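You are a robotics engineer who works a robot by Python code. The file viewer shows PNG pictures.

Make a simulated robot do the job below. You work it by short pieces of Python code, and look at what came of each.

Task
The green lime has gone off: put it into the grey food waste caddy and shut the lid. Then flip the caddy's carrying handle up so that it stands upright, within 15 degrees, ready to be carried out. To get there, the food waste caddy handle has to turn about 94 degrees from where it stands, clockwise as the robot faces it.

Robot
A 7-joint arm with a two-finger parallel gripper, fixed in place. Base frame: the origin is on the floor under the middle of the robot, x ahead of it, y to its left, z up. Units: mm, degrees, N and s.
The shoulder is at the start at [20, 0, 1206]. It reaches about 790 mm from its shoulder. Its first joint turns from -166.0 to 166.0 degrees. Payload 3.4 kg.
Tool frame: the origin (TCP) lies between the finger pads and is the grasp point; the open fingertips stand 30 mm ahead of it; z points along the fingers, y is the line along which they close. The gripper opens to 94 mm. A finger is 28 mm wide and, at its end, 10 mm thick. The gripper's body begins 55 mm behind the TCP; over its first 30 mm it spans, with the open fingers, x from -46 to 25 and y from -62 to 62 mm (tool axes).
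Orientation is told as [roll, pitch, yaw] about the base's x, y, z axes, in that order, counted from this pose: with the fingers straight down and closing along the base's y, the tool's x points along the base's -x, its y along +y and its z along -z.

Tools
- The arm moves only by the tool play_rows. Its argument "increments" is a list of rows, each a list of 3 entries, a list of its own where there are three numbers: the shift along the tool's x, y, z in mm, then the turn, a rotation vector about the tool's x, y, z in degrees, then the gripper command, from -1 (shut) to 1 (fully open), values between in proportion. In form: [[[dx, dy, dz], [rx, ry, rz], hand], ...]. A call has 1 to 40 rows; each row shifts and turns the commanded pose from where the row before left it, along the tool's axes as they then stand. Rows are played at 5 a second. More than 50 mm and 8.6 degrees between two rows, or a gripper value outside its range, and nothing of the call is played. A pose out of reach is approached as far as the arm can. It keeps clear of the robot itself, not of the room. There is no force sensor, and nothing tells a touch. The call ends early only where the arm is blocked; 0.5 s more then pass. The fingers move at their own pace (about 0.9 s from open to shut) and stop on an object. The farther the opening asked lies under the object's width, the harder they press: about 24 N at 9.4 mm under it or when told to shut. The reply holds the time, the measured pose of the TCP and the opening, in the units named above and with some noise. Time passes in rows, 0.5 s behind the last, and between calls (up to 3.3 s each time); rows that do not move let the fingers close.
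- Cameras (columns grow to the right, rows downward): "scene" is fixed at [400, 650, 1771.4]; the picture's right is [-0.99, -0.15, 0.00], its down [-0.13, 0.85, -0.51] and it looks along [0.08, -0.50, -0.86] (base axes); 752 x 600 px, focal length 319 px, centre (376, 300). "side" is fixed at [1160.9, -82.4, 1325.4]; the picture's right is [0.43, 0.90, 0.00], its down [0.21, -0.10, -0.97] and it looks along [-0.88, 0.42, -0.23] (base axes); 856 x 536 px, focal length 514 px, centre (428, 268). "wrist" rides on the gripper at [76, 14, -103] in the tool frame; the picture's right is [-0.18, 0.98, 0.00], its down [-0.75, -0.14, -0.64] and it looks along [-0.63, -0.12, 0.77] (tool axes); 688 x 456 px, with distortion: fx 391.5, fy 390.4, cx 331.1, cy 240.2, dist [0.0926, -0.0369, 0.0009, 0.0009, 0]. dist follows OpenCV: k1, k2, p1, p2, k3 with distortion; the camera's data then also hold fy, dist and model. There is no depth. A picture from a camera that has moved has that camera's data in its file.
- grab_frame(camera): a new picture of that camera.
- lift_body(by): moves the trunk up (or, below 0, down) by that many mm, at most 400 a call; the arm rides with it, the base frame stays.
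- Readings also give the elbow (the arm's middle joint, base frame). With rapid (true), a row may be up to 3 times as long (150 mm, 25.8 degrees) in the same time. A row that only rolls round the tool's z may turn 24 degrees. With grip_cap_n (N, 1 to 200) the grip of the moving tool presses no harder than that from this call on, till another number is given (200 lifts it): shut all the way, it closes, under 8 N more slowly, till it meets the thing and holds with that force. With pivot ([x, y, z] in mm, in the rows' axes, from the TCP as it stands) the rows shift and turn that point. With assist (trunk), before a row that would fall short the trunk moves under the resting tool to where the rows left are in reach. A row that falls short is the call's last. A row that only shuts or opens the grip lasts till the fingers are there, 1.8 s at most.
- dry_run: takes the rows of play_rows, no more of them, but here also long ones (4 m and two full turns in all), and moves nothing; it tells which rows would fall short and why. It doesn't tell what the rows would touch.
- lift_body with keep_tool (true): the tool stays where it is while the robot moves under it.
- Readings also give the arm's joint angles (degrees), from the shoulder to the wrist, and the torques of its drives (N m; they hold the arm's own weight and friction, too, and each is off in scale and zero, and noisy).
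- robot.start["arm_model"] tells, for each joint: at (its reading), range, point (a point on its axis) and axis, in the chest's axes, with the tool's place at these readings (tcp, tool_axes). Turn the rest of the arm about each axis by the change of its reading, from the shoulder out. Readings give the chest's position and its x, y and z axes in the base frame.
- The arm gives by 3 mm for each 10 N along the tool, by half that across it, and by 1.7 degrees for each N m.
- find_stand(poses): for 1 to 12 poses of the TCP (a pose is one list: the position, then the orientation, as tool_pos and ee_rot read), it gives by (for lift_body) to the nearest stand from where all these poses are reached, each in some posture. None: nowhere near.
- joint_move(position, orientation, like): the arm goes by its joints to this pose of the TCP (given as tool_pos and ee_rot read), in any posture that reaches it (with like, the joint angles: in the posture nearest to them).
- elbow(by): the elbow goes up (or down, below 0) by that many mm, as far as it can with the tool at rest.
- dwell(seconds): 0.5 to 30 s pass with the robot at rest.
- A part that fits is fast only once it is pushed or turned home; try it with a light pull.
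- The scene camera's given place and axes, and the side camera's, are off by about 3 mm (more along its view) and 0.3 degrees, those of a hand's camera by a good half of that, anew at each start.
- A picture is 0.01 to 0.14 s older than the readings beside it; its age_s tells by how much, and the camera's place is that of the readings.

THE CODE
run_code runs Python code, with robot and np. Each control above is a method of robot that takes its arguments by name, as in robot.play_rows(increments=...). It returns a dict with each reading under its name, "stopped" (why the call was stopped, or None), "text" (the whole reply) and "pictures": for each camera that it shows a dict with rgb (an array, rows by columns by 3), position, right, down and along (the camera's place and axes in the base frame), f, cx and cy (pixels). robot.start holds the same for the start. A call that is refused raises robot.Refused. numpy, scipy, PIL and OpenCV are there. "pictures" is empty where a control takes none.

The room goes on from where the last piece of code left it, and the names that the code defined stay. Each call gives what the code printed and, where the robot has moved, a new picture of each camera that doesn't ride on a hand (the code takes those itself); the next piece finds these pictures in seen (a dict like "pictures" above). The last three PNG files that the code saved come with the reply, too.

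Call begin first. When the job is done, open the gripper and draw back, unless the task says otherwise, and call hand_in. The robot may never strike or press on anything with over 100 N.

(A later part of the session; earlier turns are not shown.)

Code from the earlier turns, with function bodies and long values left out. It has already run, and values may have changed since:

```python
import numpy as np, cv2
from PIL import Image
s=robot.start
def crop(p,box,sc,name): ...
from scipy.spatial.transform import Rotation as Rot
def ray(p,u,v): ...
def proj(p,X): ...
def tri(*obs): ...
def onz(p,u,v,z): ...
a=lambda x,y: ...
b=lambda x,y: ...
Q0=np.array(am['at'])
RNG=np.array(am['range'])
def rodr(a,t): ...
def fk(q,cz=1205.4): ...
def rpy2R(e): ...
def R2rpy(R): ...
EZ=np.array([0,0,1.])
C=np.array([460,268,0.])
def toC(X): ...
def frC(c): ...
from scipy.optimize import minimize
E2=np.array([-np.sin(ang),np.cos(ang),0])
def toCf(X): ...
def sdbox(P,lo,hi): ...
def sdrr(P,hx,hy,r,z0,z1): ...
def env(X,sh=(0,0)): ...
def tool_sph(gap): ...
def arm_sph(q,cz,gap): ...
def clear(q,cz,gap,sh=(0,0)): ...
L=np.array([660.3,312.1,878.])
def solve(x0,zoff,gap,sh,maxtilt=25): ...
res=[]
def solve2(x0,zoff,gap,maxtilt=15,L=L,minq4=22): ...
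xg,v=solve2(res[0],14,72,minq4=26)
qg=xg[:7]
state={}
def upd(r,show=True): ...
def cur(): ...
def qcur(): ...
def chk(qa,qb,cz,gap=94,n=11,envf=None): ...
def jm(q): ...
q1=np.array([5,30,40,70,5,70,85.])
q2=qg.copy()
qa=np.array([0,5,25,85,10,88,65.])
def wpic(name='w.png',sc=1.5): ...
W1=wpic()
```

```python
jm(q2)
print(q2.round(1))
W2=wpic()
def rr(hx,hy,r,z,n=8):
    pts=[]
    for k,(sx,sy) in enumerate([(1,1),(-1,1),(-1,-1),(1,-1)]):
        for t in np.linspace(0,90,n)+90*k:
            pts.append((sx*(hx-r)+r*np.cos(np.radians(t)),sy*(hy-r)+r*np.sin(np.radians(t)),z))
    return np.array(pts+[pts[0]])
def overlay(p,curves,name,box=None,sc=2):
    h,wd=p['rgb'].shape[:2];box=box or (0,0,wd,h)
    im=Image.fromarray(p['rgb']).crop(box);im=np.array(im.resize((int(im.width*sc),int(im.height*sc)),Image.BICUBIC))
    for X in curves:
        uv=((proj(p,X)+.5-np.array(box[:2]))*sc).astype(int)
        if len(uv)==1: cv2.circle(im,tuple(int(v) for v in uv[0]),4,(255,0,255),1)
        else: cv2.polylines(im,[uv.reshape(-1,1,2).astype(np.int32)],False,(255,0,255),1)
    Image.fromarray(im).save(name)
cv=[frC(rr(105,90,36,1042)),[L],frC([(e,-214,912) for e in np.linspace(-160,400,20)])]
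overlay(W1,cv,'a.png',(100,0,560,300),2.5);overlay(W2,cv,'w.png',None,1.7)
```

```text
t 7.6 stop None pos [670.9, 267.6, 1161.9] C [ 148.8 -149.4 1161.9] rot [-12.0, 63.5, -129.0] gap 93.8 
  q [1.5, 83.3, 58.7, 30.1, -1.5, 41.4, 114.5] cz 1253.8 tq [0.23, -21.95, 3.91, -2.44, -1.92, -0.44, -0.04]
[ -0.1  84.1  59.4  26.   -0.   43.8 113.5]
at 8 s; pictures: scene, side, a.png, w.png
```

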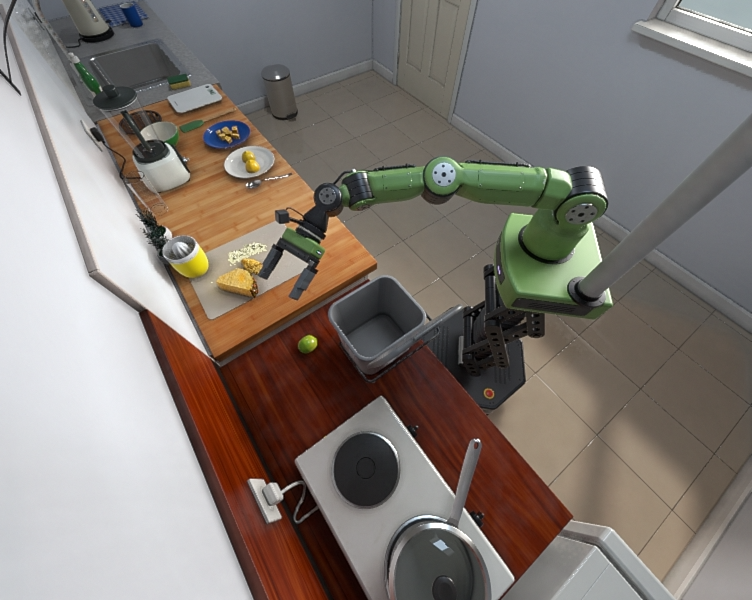

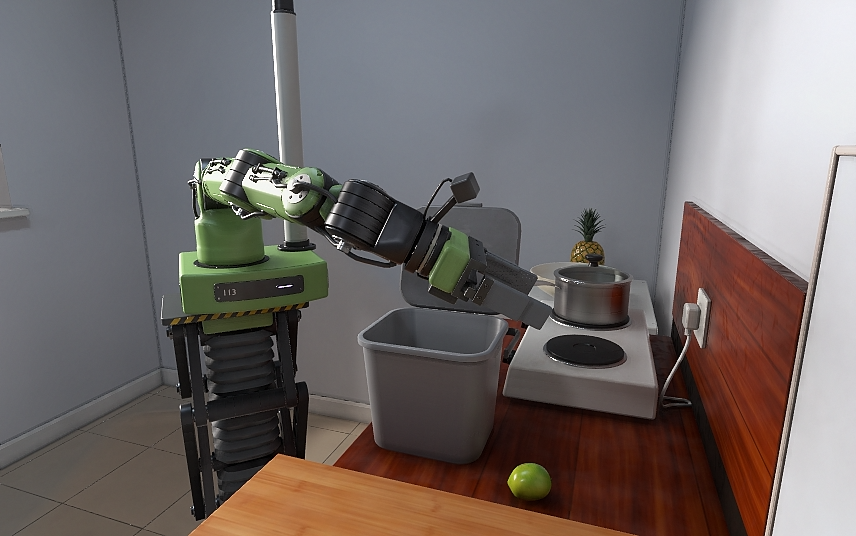

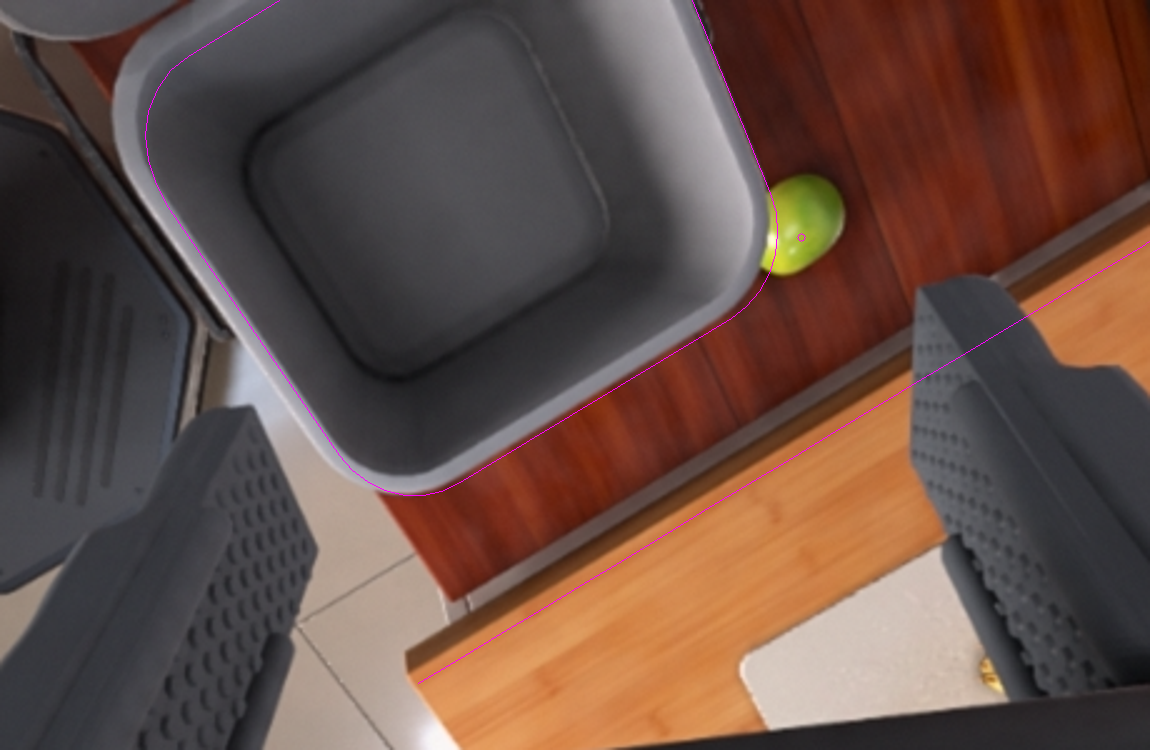

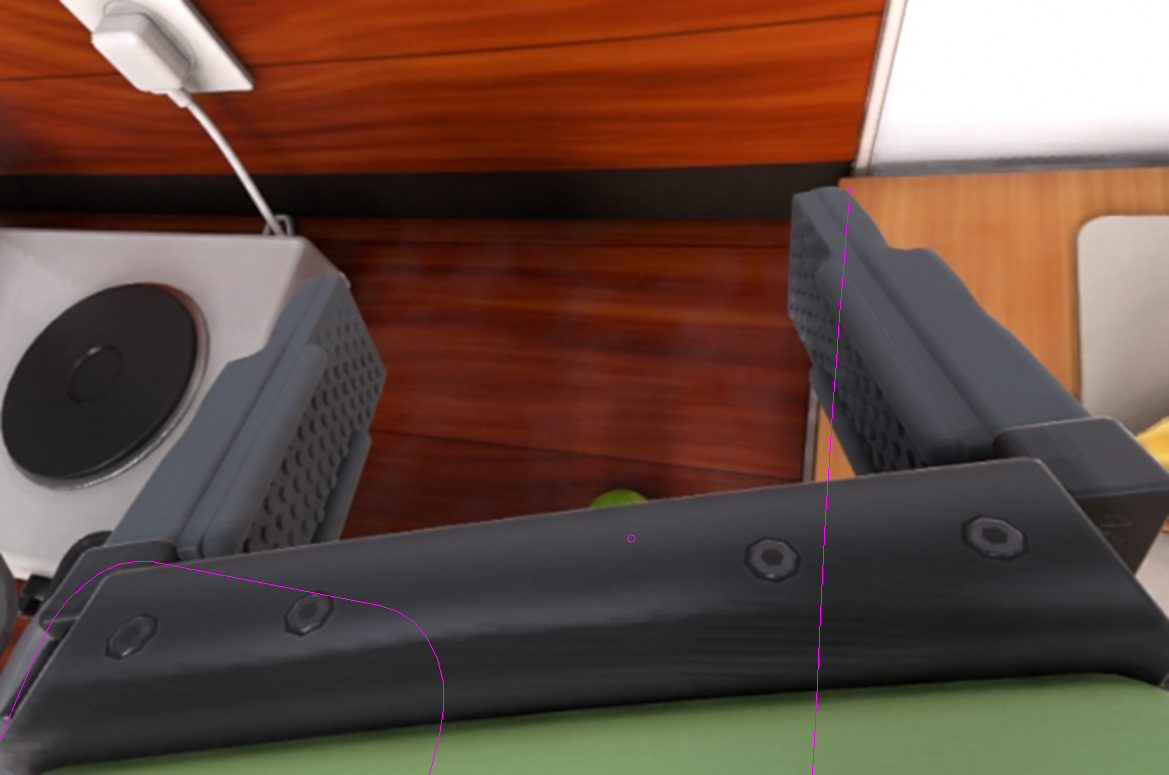

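```python
def hand(g): return float(np.clip(g/94*2-1,-1,1))
HG=[hand(72)]
def rows_to(p1,R1=None,step=15,astep=4,h=None,start=None):
    p0,R0=start or cur()
    if R1 is None:R1=R0
    if h is None:h=HG[0]
    rv=Rot.from_matrix(R0.T@R1).as_rotvec(degrees=True)
    n=max(1,int(np.ceil(max(np.linalg.norm(p1-p0)/step,np.linalg.norm(rv)/astep))))
    rows=[];R=R0
    for i in range(n):
        rows.append([(R.T@(p1-p0)/n).tolist(),(rv/n).tolist(),h]);R=R@Rot.from_rotvec(rv/n,degrees=True).as_matrix()
    return rows
def grip(g,**k):
    HG[0]=hand(g);return upd(robot.play_rows(increments=[[[0,0,0],[0,0,0],HG[0]]]*2,**k))
grip(72)
q,cz=qcur()
for dz in range(0,-260,-20):
    d,p,R=clear(q,cz+dz,72);print(dz,p.round(),{k:round(v.min()) for k,v in d.items() if k in('body','rim','wood','counter')})
upd(robot.lift_body(by=-120))
robot.dwell(seconds=.6)
def pics():
    return [robot.grab_frame(camera=c)['pictures'][c] for c in('scene','side','wrist')]
def fingers():
    p,R=cur();g=state['finger_gap']/2;out=[]
    for sg in(-1,1):
        out.append(p+np.array([(-14,sg*g,30),(14,sg*g,30),(14,sg*(g+10),30),(-14,sg*(g+10),30),(-14,sg*g,30)])@R.T)
    return out
S,D,W3=pics()
overlay(S,cv+fingers(),'a.png',(240,220,440,400),5);overlay(D,cv+fingers(),'b.png',(340,260,620,536),3.5);overlay(W3,cv+fingers(),'w.png',None,1.7)
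```

```text
t 8.5 stop None pos [671.3, 267.5, 1162.2] C [ 149.1 -149.8 1162.2] rot [-11.9, 63.4, -129.0] gap 71.8 
  q [1.3, 83.3, 58.7, 29.6, -1.4, 41.7, 114.5] cz 1253.8 tq [0.17, -21.73, 3.94, -2.71, -1.84, -0.35, -0.03]
0 [ 669.  267. 1165.] {'body': 122, 'rim': 117, 'wood': 227, 'counter': 285}
-20 [ 669.  267. 1145.] {'body': 105, 'rim': 100, 'wood': 207, 'counter': 265}
-40 [ 669.  267. 1125.] {'body': 89, 'rim': 85, 'wood': 187, 'counter': 245}
-60 [ 669.  267. 1105.] {'body': 72, 'rim': 68, 'wood': 168, 'counter': 225}
-80 [ 669.  267. 1085.] {'body': 57, 'rim': 52, 'wood': 148, 'counter': 205}
-100 [ 669.  267. 1065.] {'body': 44, 'rim': 38, 'wood': 129, 'counter': 185}
-120 [ 669.  267. 1045.] {'body': 35, 'rim': 29, 'wood': 110, 'counter': 165}
-140 [ 669.  267. 1025.] {'body': 31, 'rim': 26, 'wood': 91, 'counter': 145}
-160 [ 669.  267. 1005.] {'body': 33, 'rim': 27, 'wood': 72, 'counter': 125}
-180 [669. 267. 985.] {'body': 35, 'rim': 29, 'wood': 55, 'counter': 105}
-200 [669. 267. 965.] {'body': 37, 'rim': 36, 'wood': 39, 'counter': 85}
-220 [669. 267. 945.] {'body': 38, 'rim': 44, 'wood': 25, 'counter': 65}
-240 [669. 267. 925.] {'body': 40, 'rim': 46, 'wood': 11, 'counter': 45}
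t 10.6 stop None pos [671.7, 266.6, 1040.9] C [ 148.7 -150.7 1040.9] rot [-11.9, 63.6, -129.0] gap 71.8 
  q [1.2, 83.0, 58.3, 29.4, -1.8, 42.0, 115.2] cz 1129.6 tq [0.04, -21.28, 3.73, -3.09, -1.91, -0.44, -0.04]
at 11 s; pictures: scene, side, a.png, b.png, w.png
```

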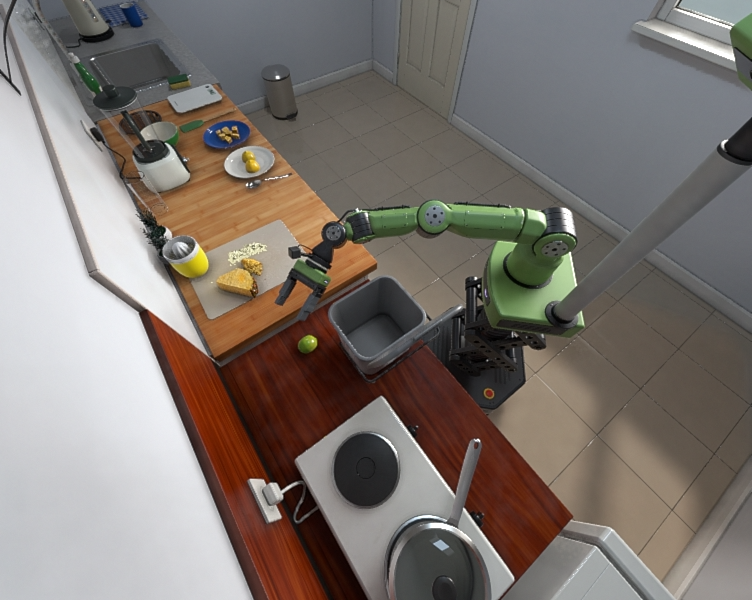

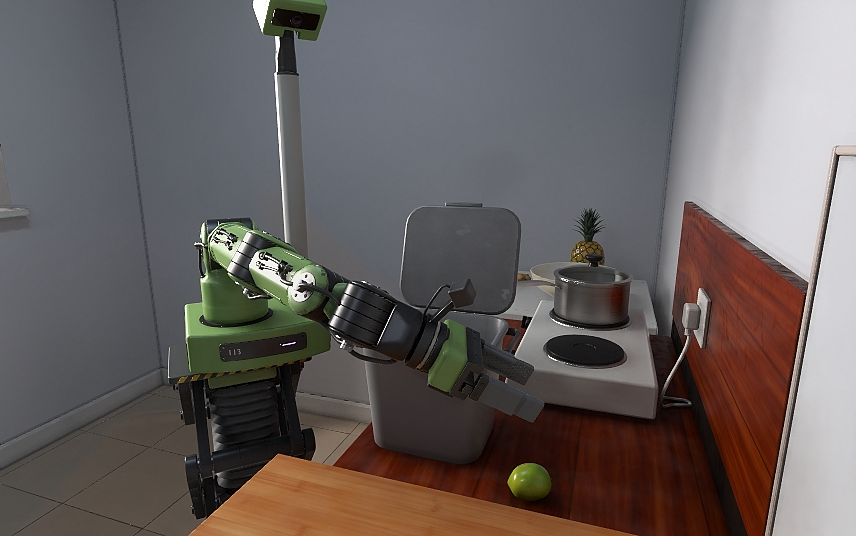

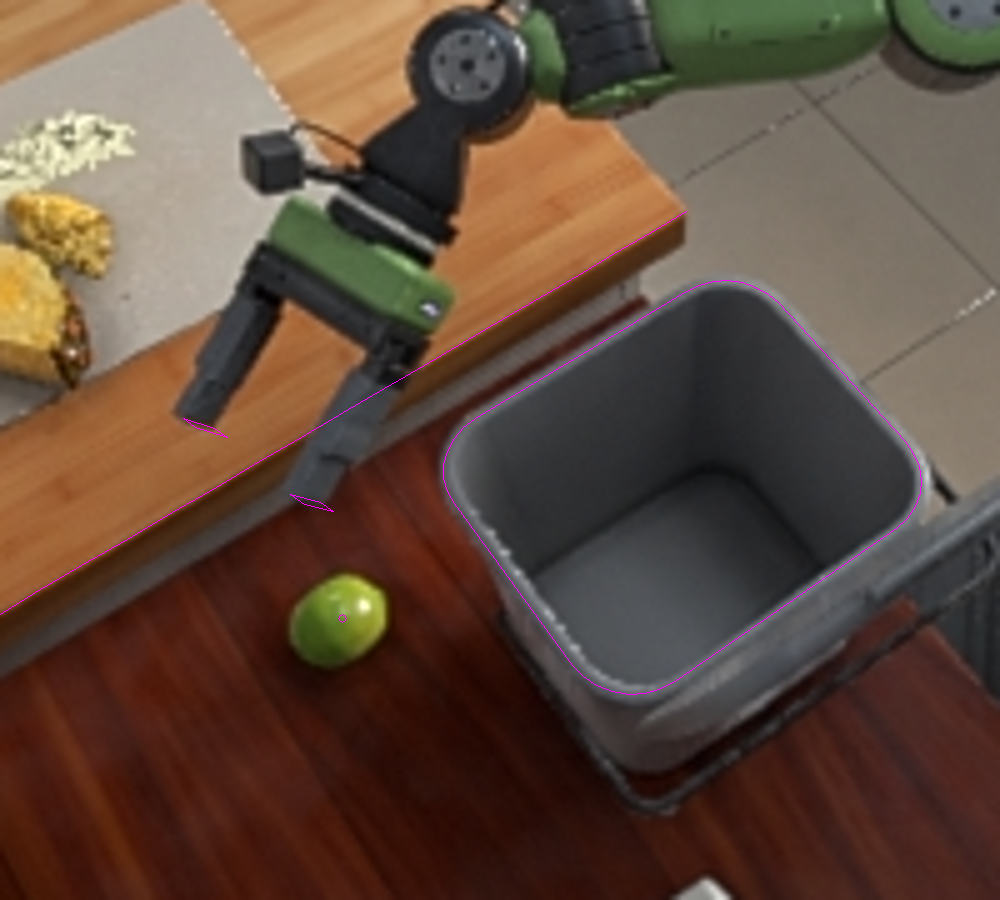

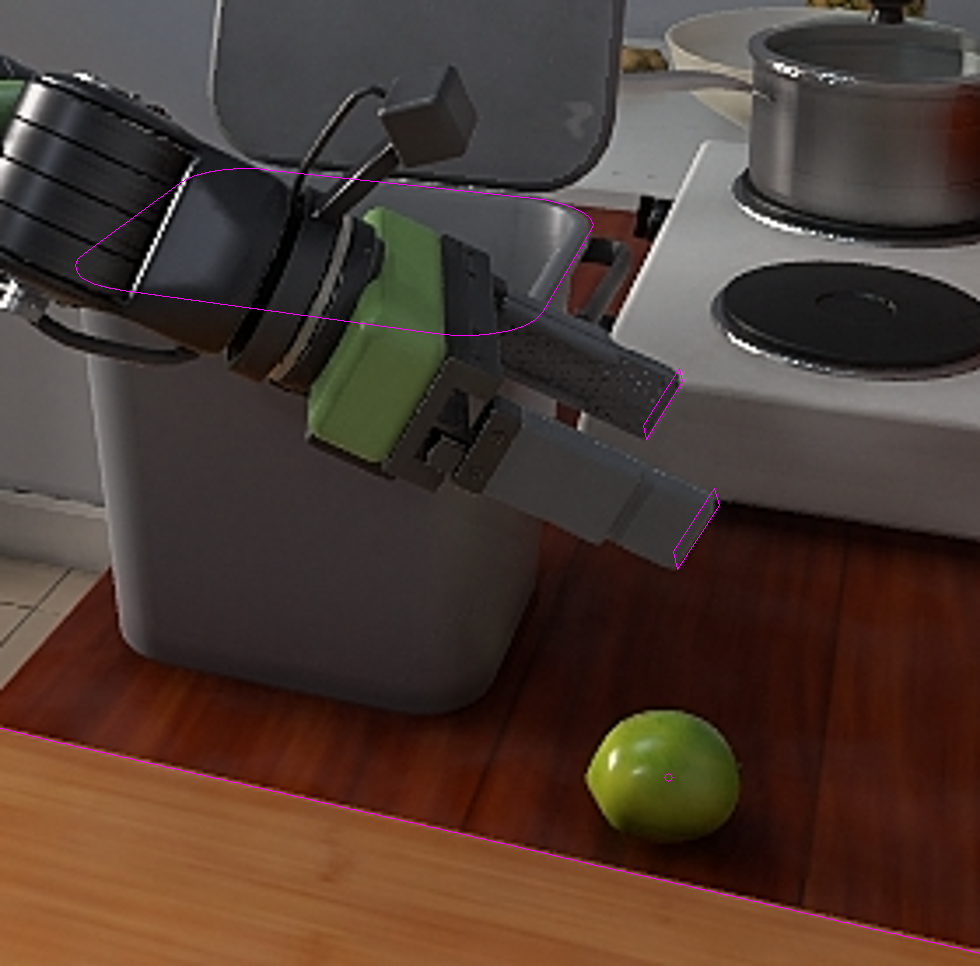

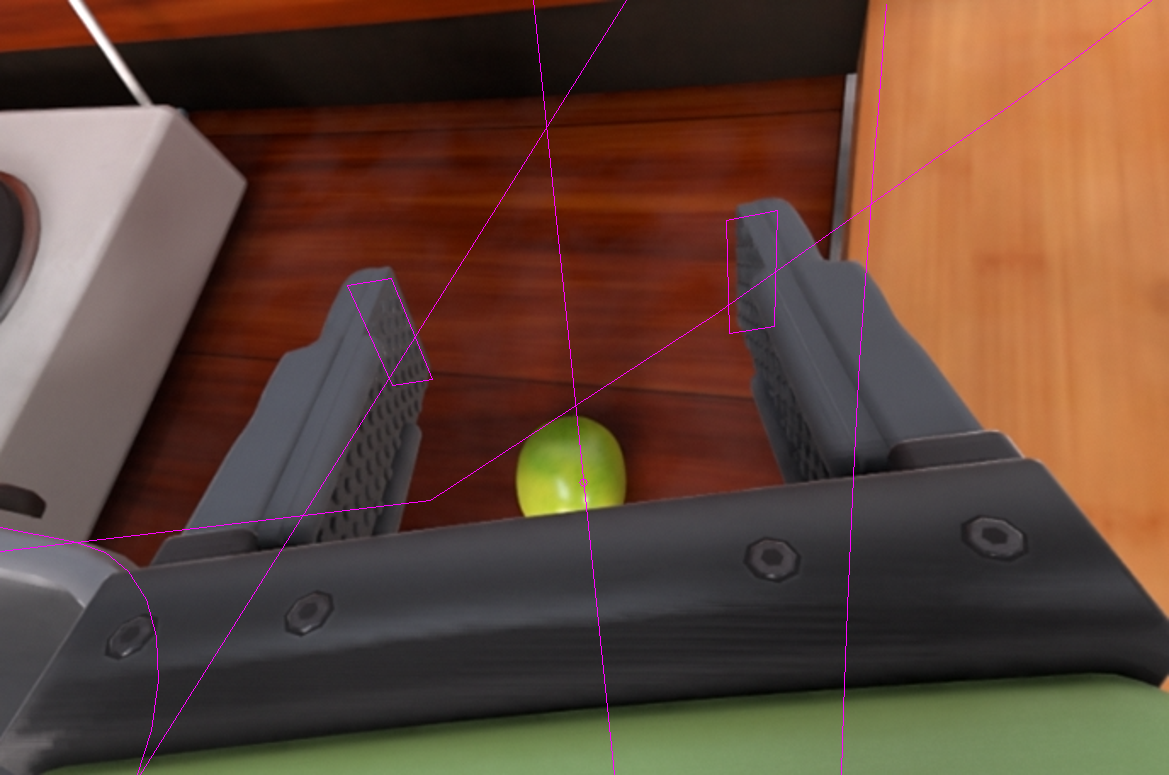

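```python
L=np.array([660.3,312.1,878.])+4.5*E2
upd(robot.lift_body(by=-82))
p,R=cur()
pg=L-14*R[:,2]+1*R[:,0];print('target',pg,toC(pg))
rows=rows_to(np.array([pg[0],pg[1],p[2]-5]),R,step=8)
print(robot.dry_run(increments=rows)['text'])
q,cz=qcur();d,_,_=clear(q,cz,72);print({k:round(v.min()) for k,v in d.items()})
```

```text
t 12.8 stop None pos [671.1, 267.4, 960.2] C [ 148.8 -149.7  960.2] rot [-11.9, 63.4, -129.0] gap 71.8 
  q [1.2, 83.3, 58.5, 29.3, -1.6, 42.0, 114.8] cz 1052.8 tq [-0.15, -21.18, 3.98, -3.09, -1.91, -0.43, -0.03]
target [651.93468577 304.29383273 885.02806231] [ 161.4 -110.1  885. ]
every row is in reach
{'body': 37, 'rim': 36, 'lid': 175, 'handle': 98, 'wood': 39, 'counter': 84, 'hob': 238}
at 13 s; pictures: scene, side
```

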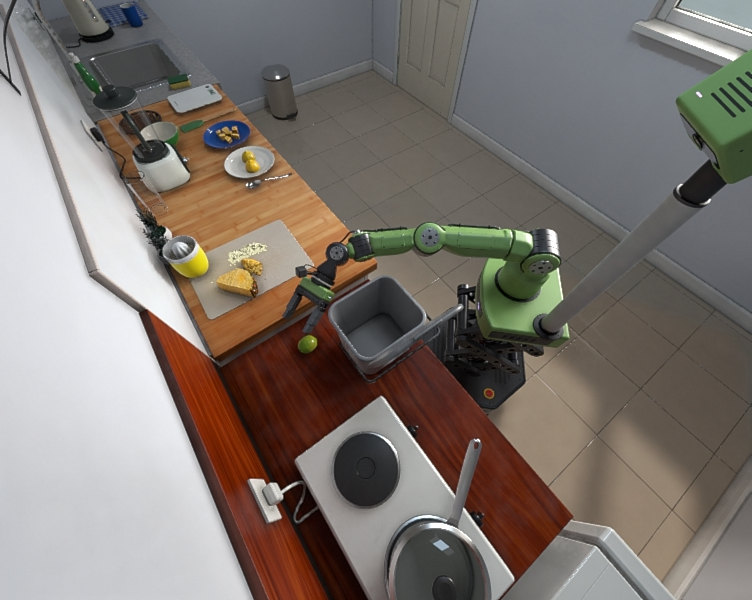

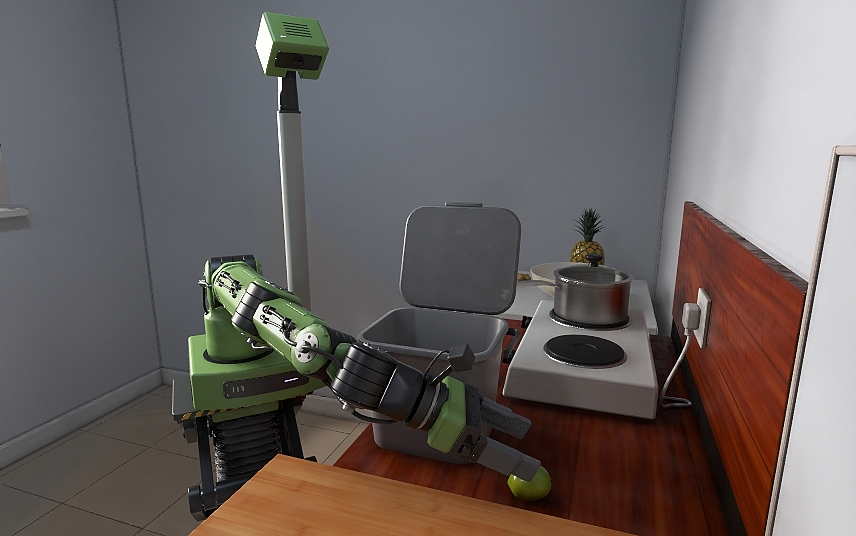

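```python
from scipy.optimize import least_squares
def ik(p,R,q0,cz,w=.05):
    def f(q):
        pp,RR,_,_=fk(q,cz);return np.concatenate([pp-p,Rot.from_matrix(R.T@RR).as_rotvec()*300,w*(q-q0)])
    r=least_squares(f,np.clip(q0,RNG[:,0]+.1,RNG[:,1]-.1),bounds=(RNG[:,0],RNG[:,1]));return r.x,np.linalg.norm(r.fun[:6])
pt=np.array([pg[0],pg[1],945])
q,cz=qcur();qq,e=ik(pt,R,q,cz);print(qq.round(1),e)
for dz in (0,-20,-40,-60):
    d,_,_=clear(qq,cz+dz,72);print({k:round(v.min()) for k,v in d.items()})
d,_,_=clear(qq,cz,72)
if min(v.min() for v in d.values())>9:
    upd(robot.play_rows(increments=rows_to(pt,R,step=7)))
    S,D,W4=pics()
    cv=[[L],frC([(e,-214,912) for e in np.linspace(-160,400,20)])]
    overlay(S,cv+fingers(),'a.png',(240,220,440,400),5);overlay(D,cv+fingers(),'b.png',(280,260,620,536),3);overlay(W4,cv[:1]+fingers(),'w.png',None,1.7)
```

```text
[  0.8  82.8  58.3  39.1  -1.1  32.2 115.1] 0.04255153385641767
{'body': 9, 'rim': 14, 'lid': 170, 'handle': 70, 'wood': 52, 'counter': 64, 'hob': 198}
{'body': 11, 'rim': 15, 'lid': 172, 'handle': 79, 'wood': 40, 'counter': 44, 'hob': 198}
{'body': 12, 'rim': 22, 'lid': 172, 'handle': 84, 'wood': 30, 'counter': 24, 'hob': 198}
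{'body': 14, 'rim': 30, 'lid': 173, 'handle': 84, 'wood': 26, 'counter': 4, 'hob': 198}
at 13 s; pictures: none, as the robot has not moved
```

```python
p,R=cur();q,cz=qcur()
for yaw in (0,3,5,7):
  for pit in (0,-3,-5):
    R1=Rot.from_euler('z',yaw,degrees=True).as_matrix()@R@Rot.from_euler('y',pit,degrees=True).as_matrix()
    pg1=L-14*R1[:,2]+2*R1[:,0]
    qq,e=ik(np.array([pg1[0],pg1[1],945]),R1,q,cz)
    o=[]
    for dz in (0,pg1[2]-945):
        d,_,_=clear(qq,cz+dz,72);o.append({k:round(v.min()) for k,v in d.items() if k in('body','rim','wood','counter')})
    print(yaw,pit,round(R1[2,2],2),qq.round(0),round(e,1),o)
```

```text
0 0 -0.44 [  1.  83.  58.  39.  -1.  32. 115.] 0.0 [{'body': 9, 'rim': 14, 'wood': 52, 'counter': 64}, {'body': 14, 'rim': 30, 'wood': 26, 'counter': 5}]
0 -3 -0.48 [ -2.  82.  57.  35.   1.  36. 116.] 0.0 [{'body': 9, 'rim': 9, 'wood': 54, 'counter': 63}, {'body': 14, 'rim': 19, 'wood': 26, 'counter': 5}]
0 -5 -0.51 [ -4.  82.  55.  31.   3.  39. 116.] 0.0 [{'body': 9, 'rim': 7, 'wood': 55, 'counter': 63}, {'body': 14, 'rim': 11, 'wood': 27, 'counter': 5}]
3 0 -0.44 [ -2.  85.  58.  30.  -2.  40. 114.] 0.0 [{'body': 13, 'rim': 17, 'wood': 50, 'counter': 64}, {'body': 19, 'rim': 31, 'wood': 22, 'counter': 5}]
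3 -3 -0.48 [ -5.  85.  56.  23.  -0.  46. 115.] 0.1 [{'body': 13, 'rim': 9, 'wood': 52, 'counter': 63}, {'body': 18, 'rim': 18, 'wood': 22, 'counter': 5}]
3 -5 -0.51 [ -9.  86.  54.  15.   0.  51. 116.] 1.0 [{'body': 5, 'rim': -1, 'wood': 54, 'counter': 63}, {'body': 7, 'rim': 10, 'wood': 23, 'counter': 5}]
5 0 -0.44 [ -6.  88.  59.  18.  -2.  49. 112.] 0.3 [{'body': 14, 'rim': 10, 'wood': 49, 'counter': 64}, {'body': 20, 'rim': 28, 'wood': 19, 'counter': 5}]
5 -3 -0.48 [ -8.  88.  57.  14.  -0.  52. 113.] 3.2 [{'body': 8, 'rim': 2, 'wood': 52, 'counter': 63}, {'body': 12, 'rim': 17, 'wood': 21, 'counter': 5}]
5 -5 -0.51 [ -9.  87.  54.  14.   0.  53. 115.] 5.6 [{'body': 6, 'rim': 0, 'wood': 55, 'counter': 63}, {'body': 9, 'rim': 12, 'wood': 23, 'counter': 5}]
7 0 -0.44 [ -7.  89.  61.  14.  -0.  53. 109.] 4.9 [{'body': 13, 'rim': 8, 'wood': 49, 'counter': 65}, {'body': 19, 'rim': 27, 'wood': 18, 'counter': 5}]
7 -3 -0.48 [ -8.  88.  57.  14.  -0.  54. 112.] 8.0 [{'body': 10, 'rim': 4, 'wood': 53, 'counter': 64}, {'body': 14, 'rim': 19, 'wood': 21, 'counter': 5}]
7 -5 -0.51 [ -8.  87.  55.  14.  -0.  54. 113.] 10.2 [{'body': 8, 'rim': 3, 'wood': 55, 'counter': 63}, {'body': 11, 'rim': 14, 'wood': 23, 'counter': 5}]
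at 13 s; pictures: none, as the robot has not moved
```

```python
Rg=Rot.from_euler('z',3,degrees=True).as_matrix()@R@Rot.from_euler('y',.5,degrees=True).as_matrix()
pg=L-14*Rg[:,2]+3*Rg[:,0];print(pg)
upd(robot.play_rows(increments=rows_to(np.array([pg[0],pg[1],945]),Rg,step=6)))
S,D,W4=pics()
cv=[[L],frC([(e,-214,912) for e in np.linspace(-160,400,20)])]
overlay(S,cv+fingers(),'a.png',(240,220,440,400),5);overlay(D,cv+fingers(),'b.png',(280,260,620,536),3);overlay(W4,cv[:1]+fingers(),'w.png',None,1.7)
q,cz=qcur();d,_,_=clear(q,cz,72);print({k:round(v.min()) for k,v in d.items()})
```

```text
[653.00214207 304.69654685 886.71826515]
t 14.9 stop None pos [652.5, 305.4, 945.3] C [ 162.6 -109.7  945.3] rot [-12.0, 63.6, -126.4] gap 71.8 
  q [-0.5, 84.0, 58.7, 33.9, -2.0, 37.8, 113.9] cz 1052.9 tq [0.26, -21.67, 4.47, -2.71, -1.93, -0.3, -0.01]
{'body': 10, 'rim': 17, 'lid': 165, 'handle': 69, 'wood': 53, 'counter': 68, 'hob': 197}
at 15 s; pictures: scene, side, a.png, b.png, w.png
```

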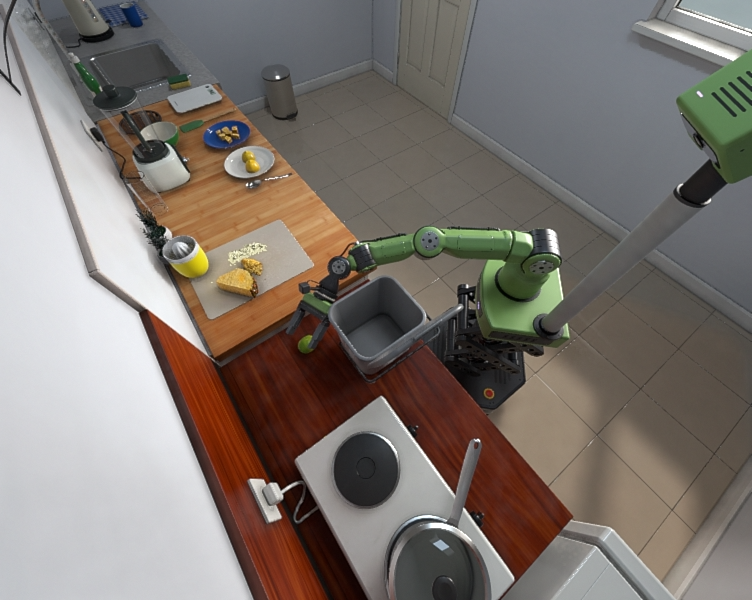

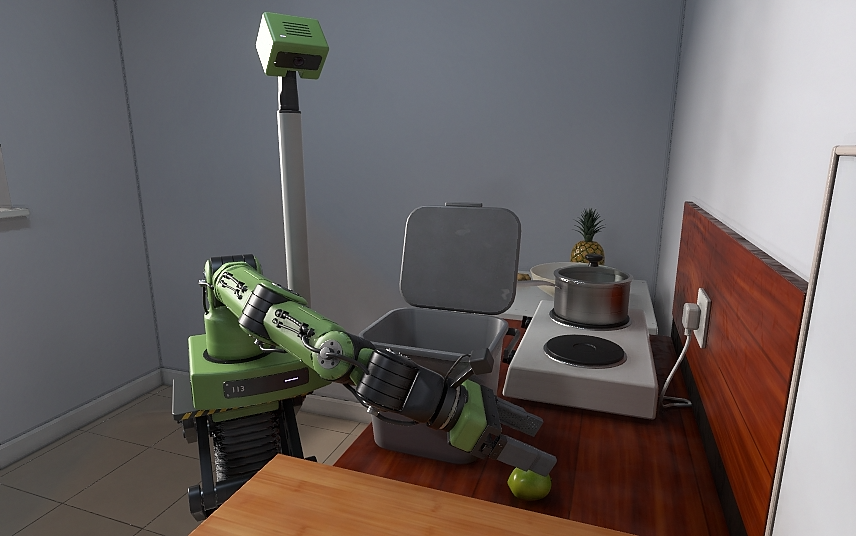

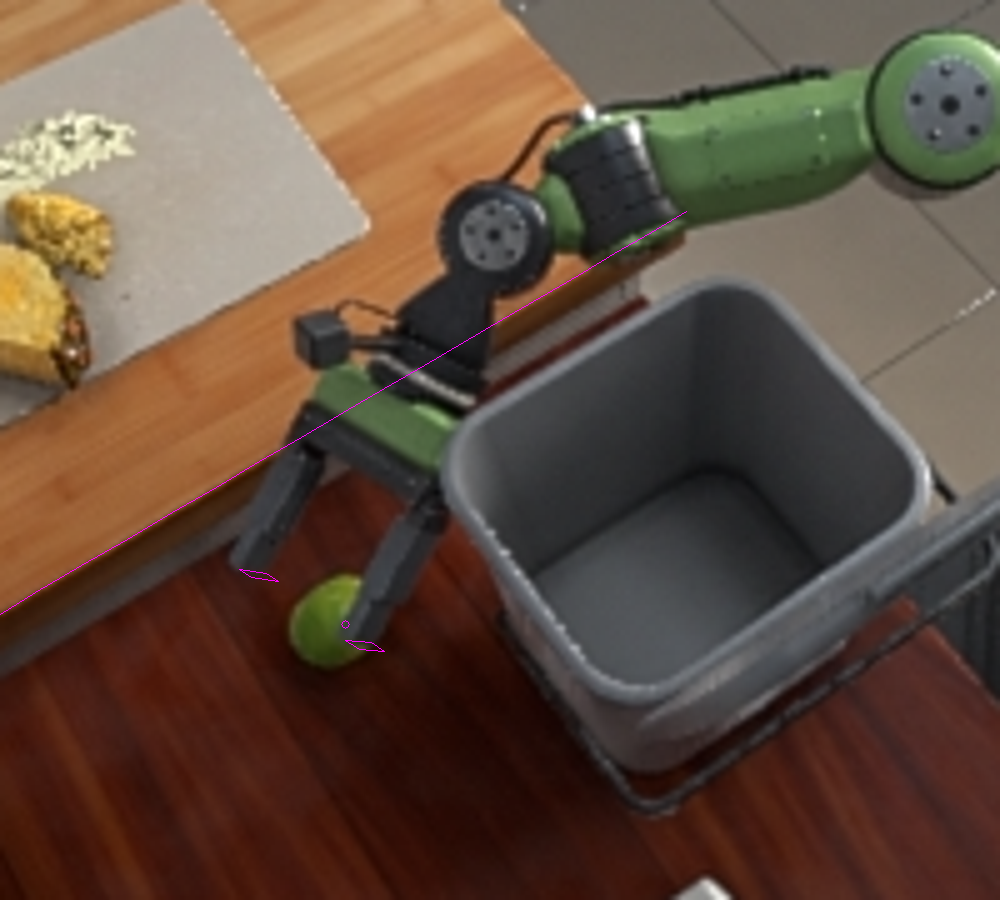

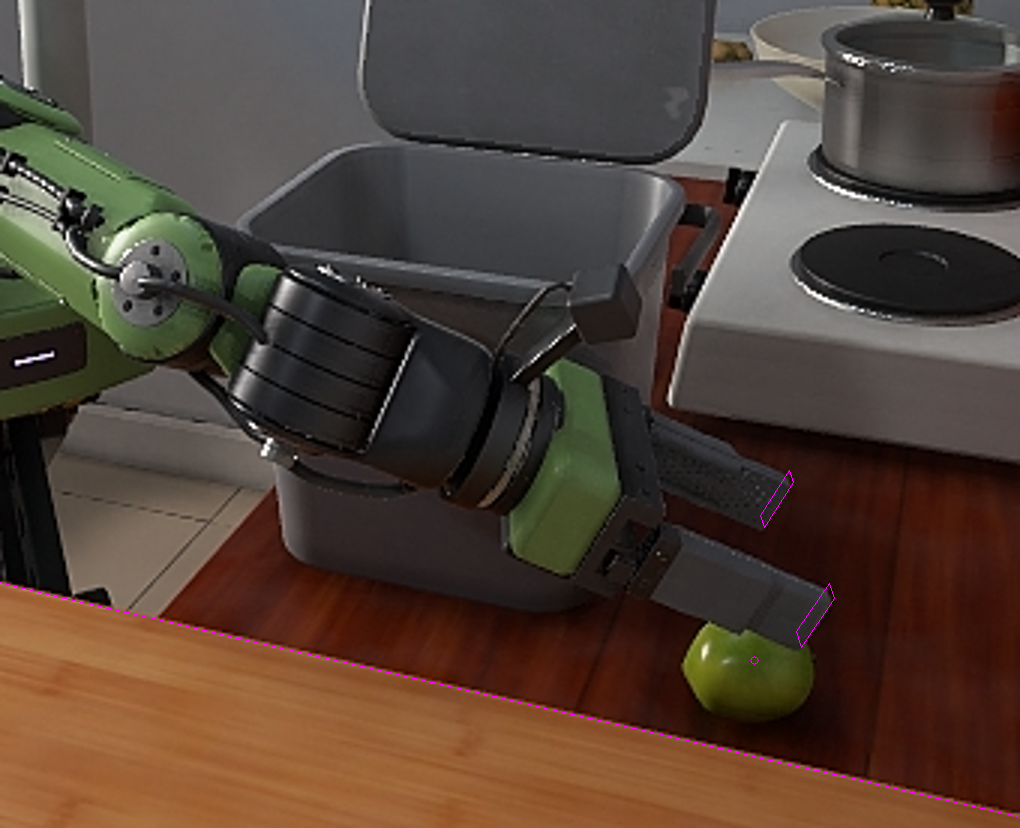

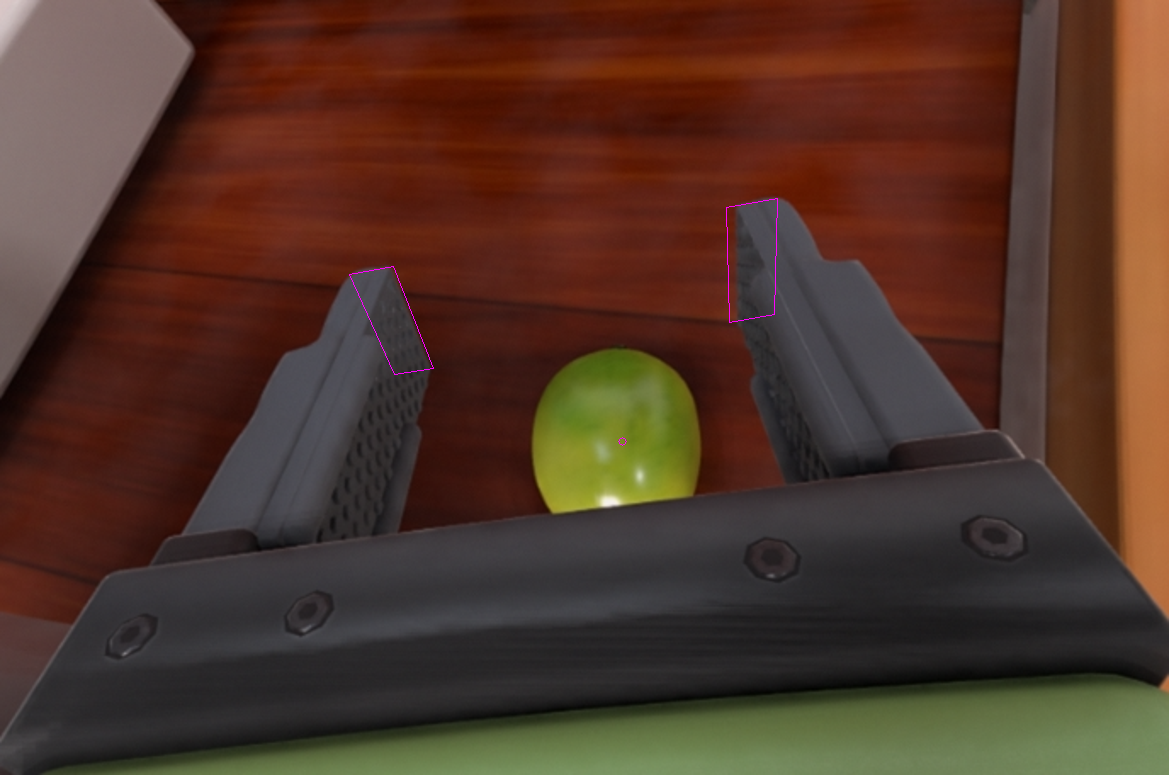

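```python
upd(robot.lift_body(by=-35))
upd(robot.lift_body(by=float(887.5-state['tool_pos'][2])))
S,D,W5=pics()
overlay(S,cv+fingers(),'a.png',(240,220,440,400),5);overlay(D,cv+fingers(),'b.png',(280,260,620,536),3);overlay(W5,cv[:1]+fingers(),'w.png',None,1.7)
q,cz=qcur();d,_,_=clear(q,cz,72);print({k:round(v.min()) for k,v in d.items()})
```

```text
t 15.9 stop None pos [653.0, 305.5, 910.2] C [ 163.  -110.   910.2] rot [-12.0, 63.6, -126.5] gap 71.8 
  q [-0.8, 84.2, 59.2, 33.2, -1.5, 38.2, 113.4] cz 1017.1 tq [-0.54, -20.94, 4.13, -2.71, -1.99, -0.31, -0.01]
t 16.9 stop None pos [653.0, 305.5, 886.5] C [ 163.  -110.   886.5] rot [-12.0, 63.6, -126.5] gap 71.8 
  q [-1.6, 83.8, 52.0, 32.1, -9.7, 38.2, 121.6] cz 994.4 tq [-0.14, -21.15, 4.24, -3.52, -1.83, -0.47, -0.07]
{'body': 16, 'rim': 34, 'lid': 160, 'handle': 81, 'wood': 24, 'counter': 10, 'hob': 197}
at 17 s; pictures: scene, side, a.png, b.png, w.png
```

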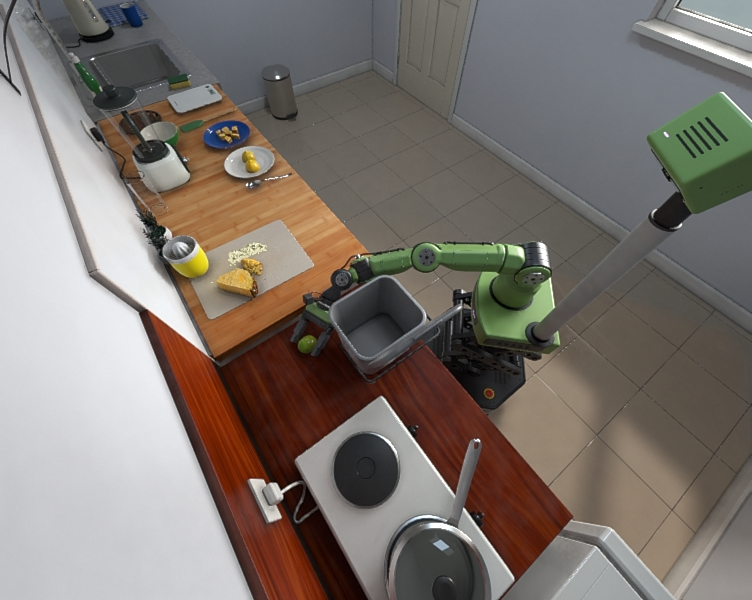

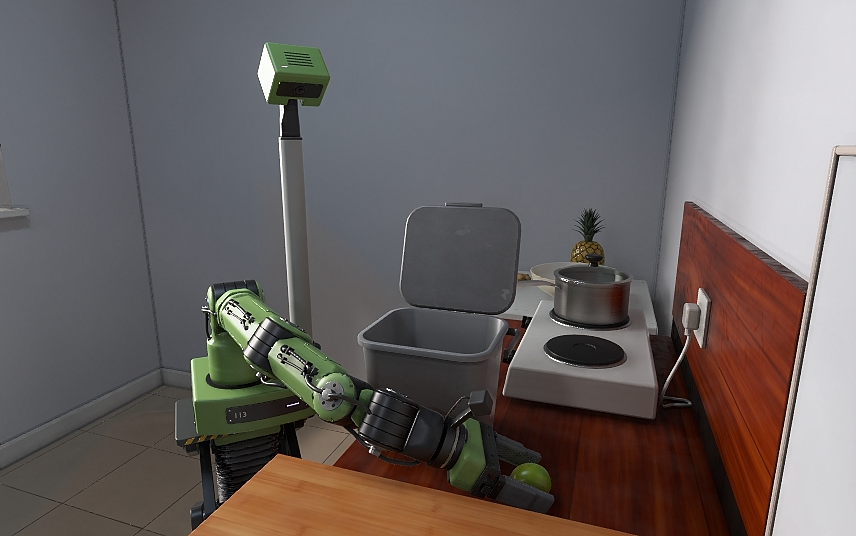

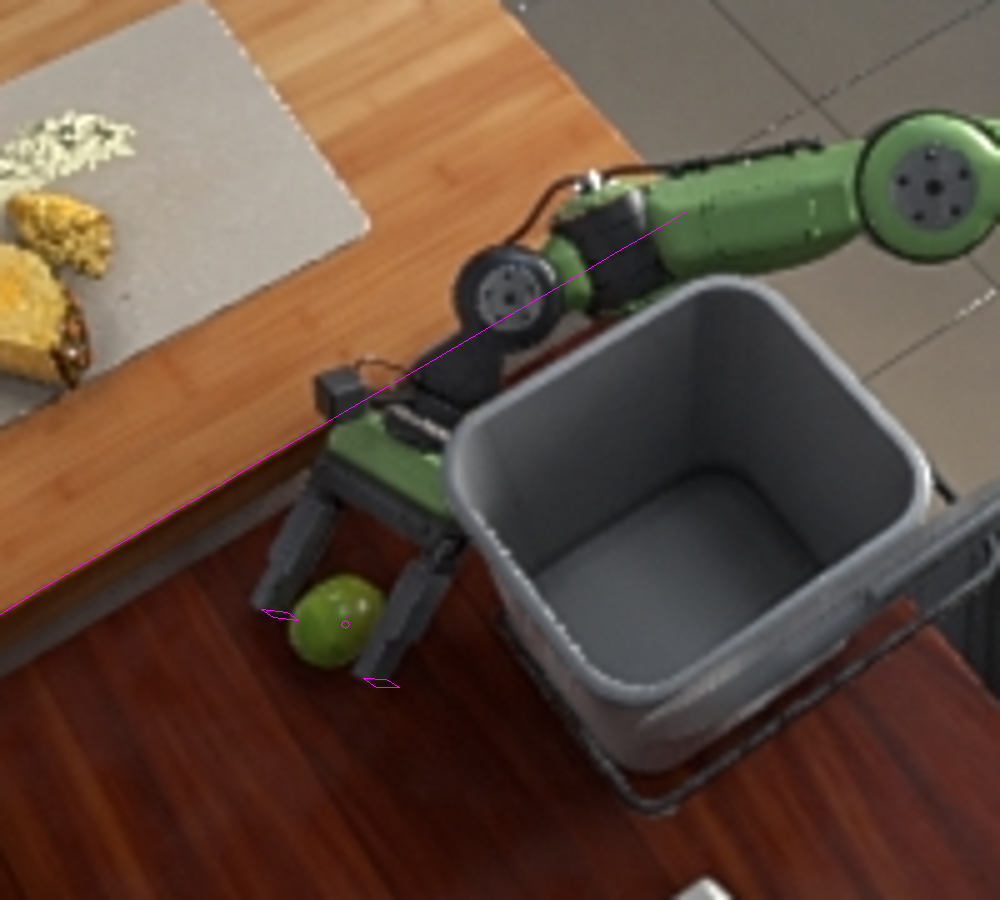

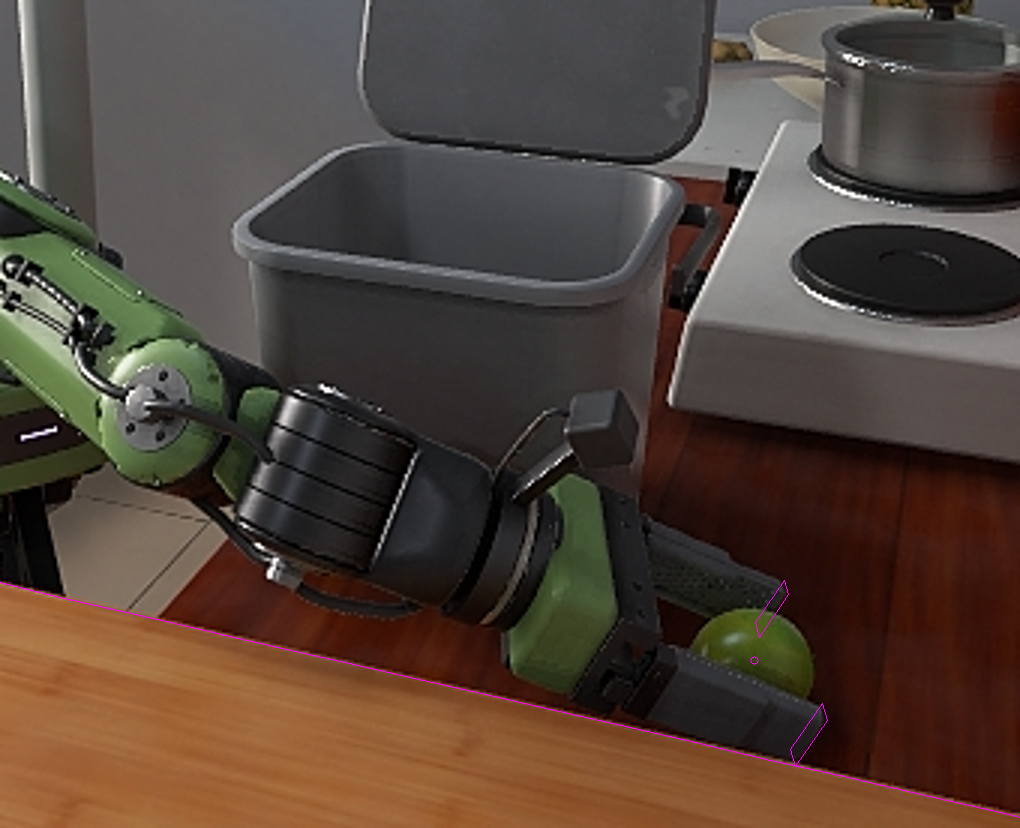

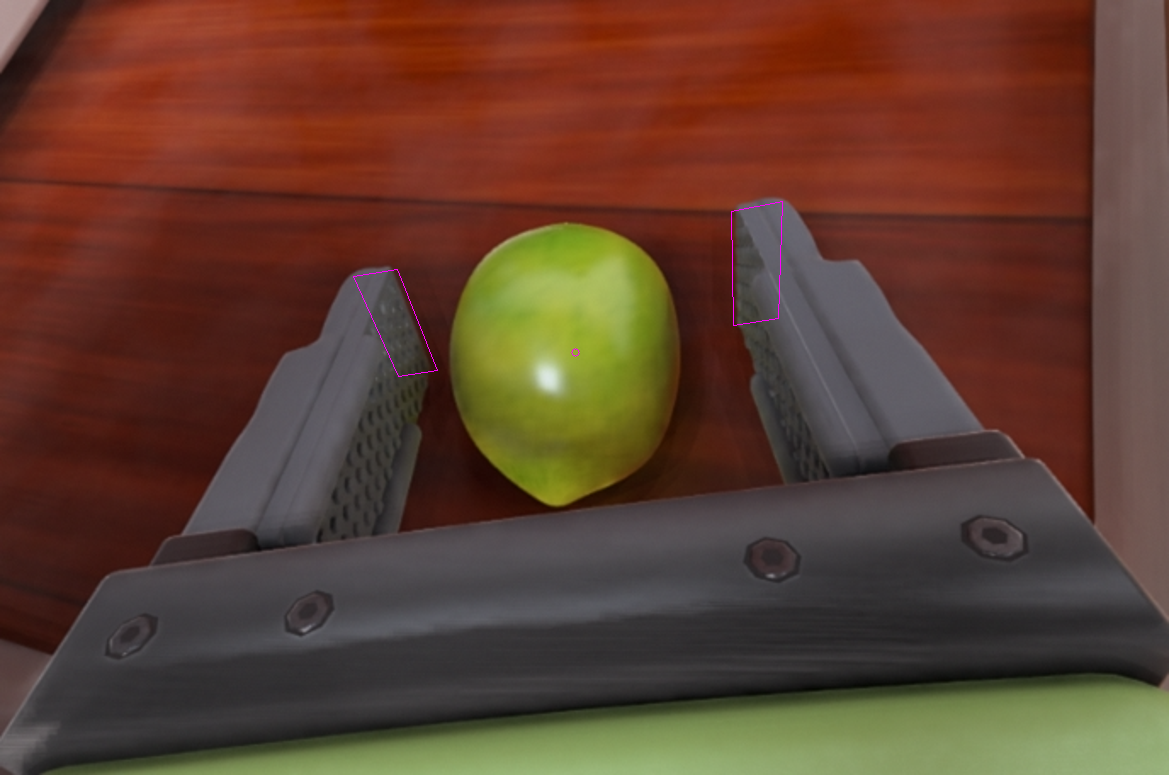

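```python
grip(0,grip_cap_n=14)
upd(robot.dwell(seconds=.6))
upd(robot.lift_body(by=35))
S,D,W6=pics()
crop(D,(280,260,620,536),3,'b.png');crop(W6,(0,0,688,456),1.5,'w.png')
```

```text
t 18.7 stop None pos [653.4, 305.1, 885.2] C [ 163.  -110.5  885.2] rot [-12.4, 63.7, -126.6] gap 44.1 
  q [-2.0, 84.5, 52.5, 30.4, -9.7, 39.6, 121.3] cz 994.4 tq [-0.21, -21.9, 4.16, -2.79, -1.79, -0.52, -0.01]
t 19.3 stop None pos [653.2, 304.9, 885.5] C [ 162.7 -110.5  885.5] rot [-12.0, 63.8, -126.2] gap 43.7 
  q [-1.7, 84.3, 52.3, 31.2, -9.9, 39.0, 121.2] cz 994.4 tq [-0.06, -21.85, 4.27, -3.38, -1.79, -0.58, 0.01]
t 20.4 stop None pos [652.9, 304.6, 920.1] C [ 162.3 -110.5  920.1] rot [-12.1, 63.8, -126.2] gap 43.7 
  q [-1.6, 84.0, 51.3, 31.8, -11.0, 38.4, 122.3] cz 1029.2 tq [0.3, -22.28, 4.4, -3.09, -1.8, -0.48, 0.06]
at 20 s; pictures: scene, side, b.png, w.png
```

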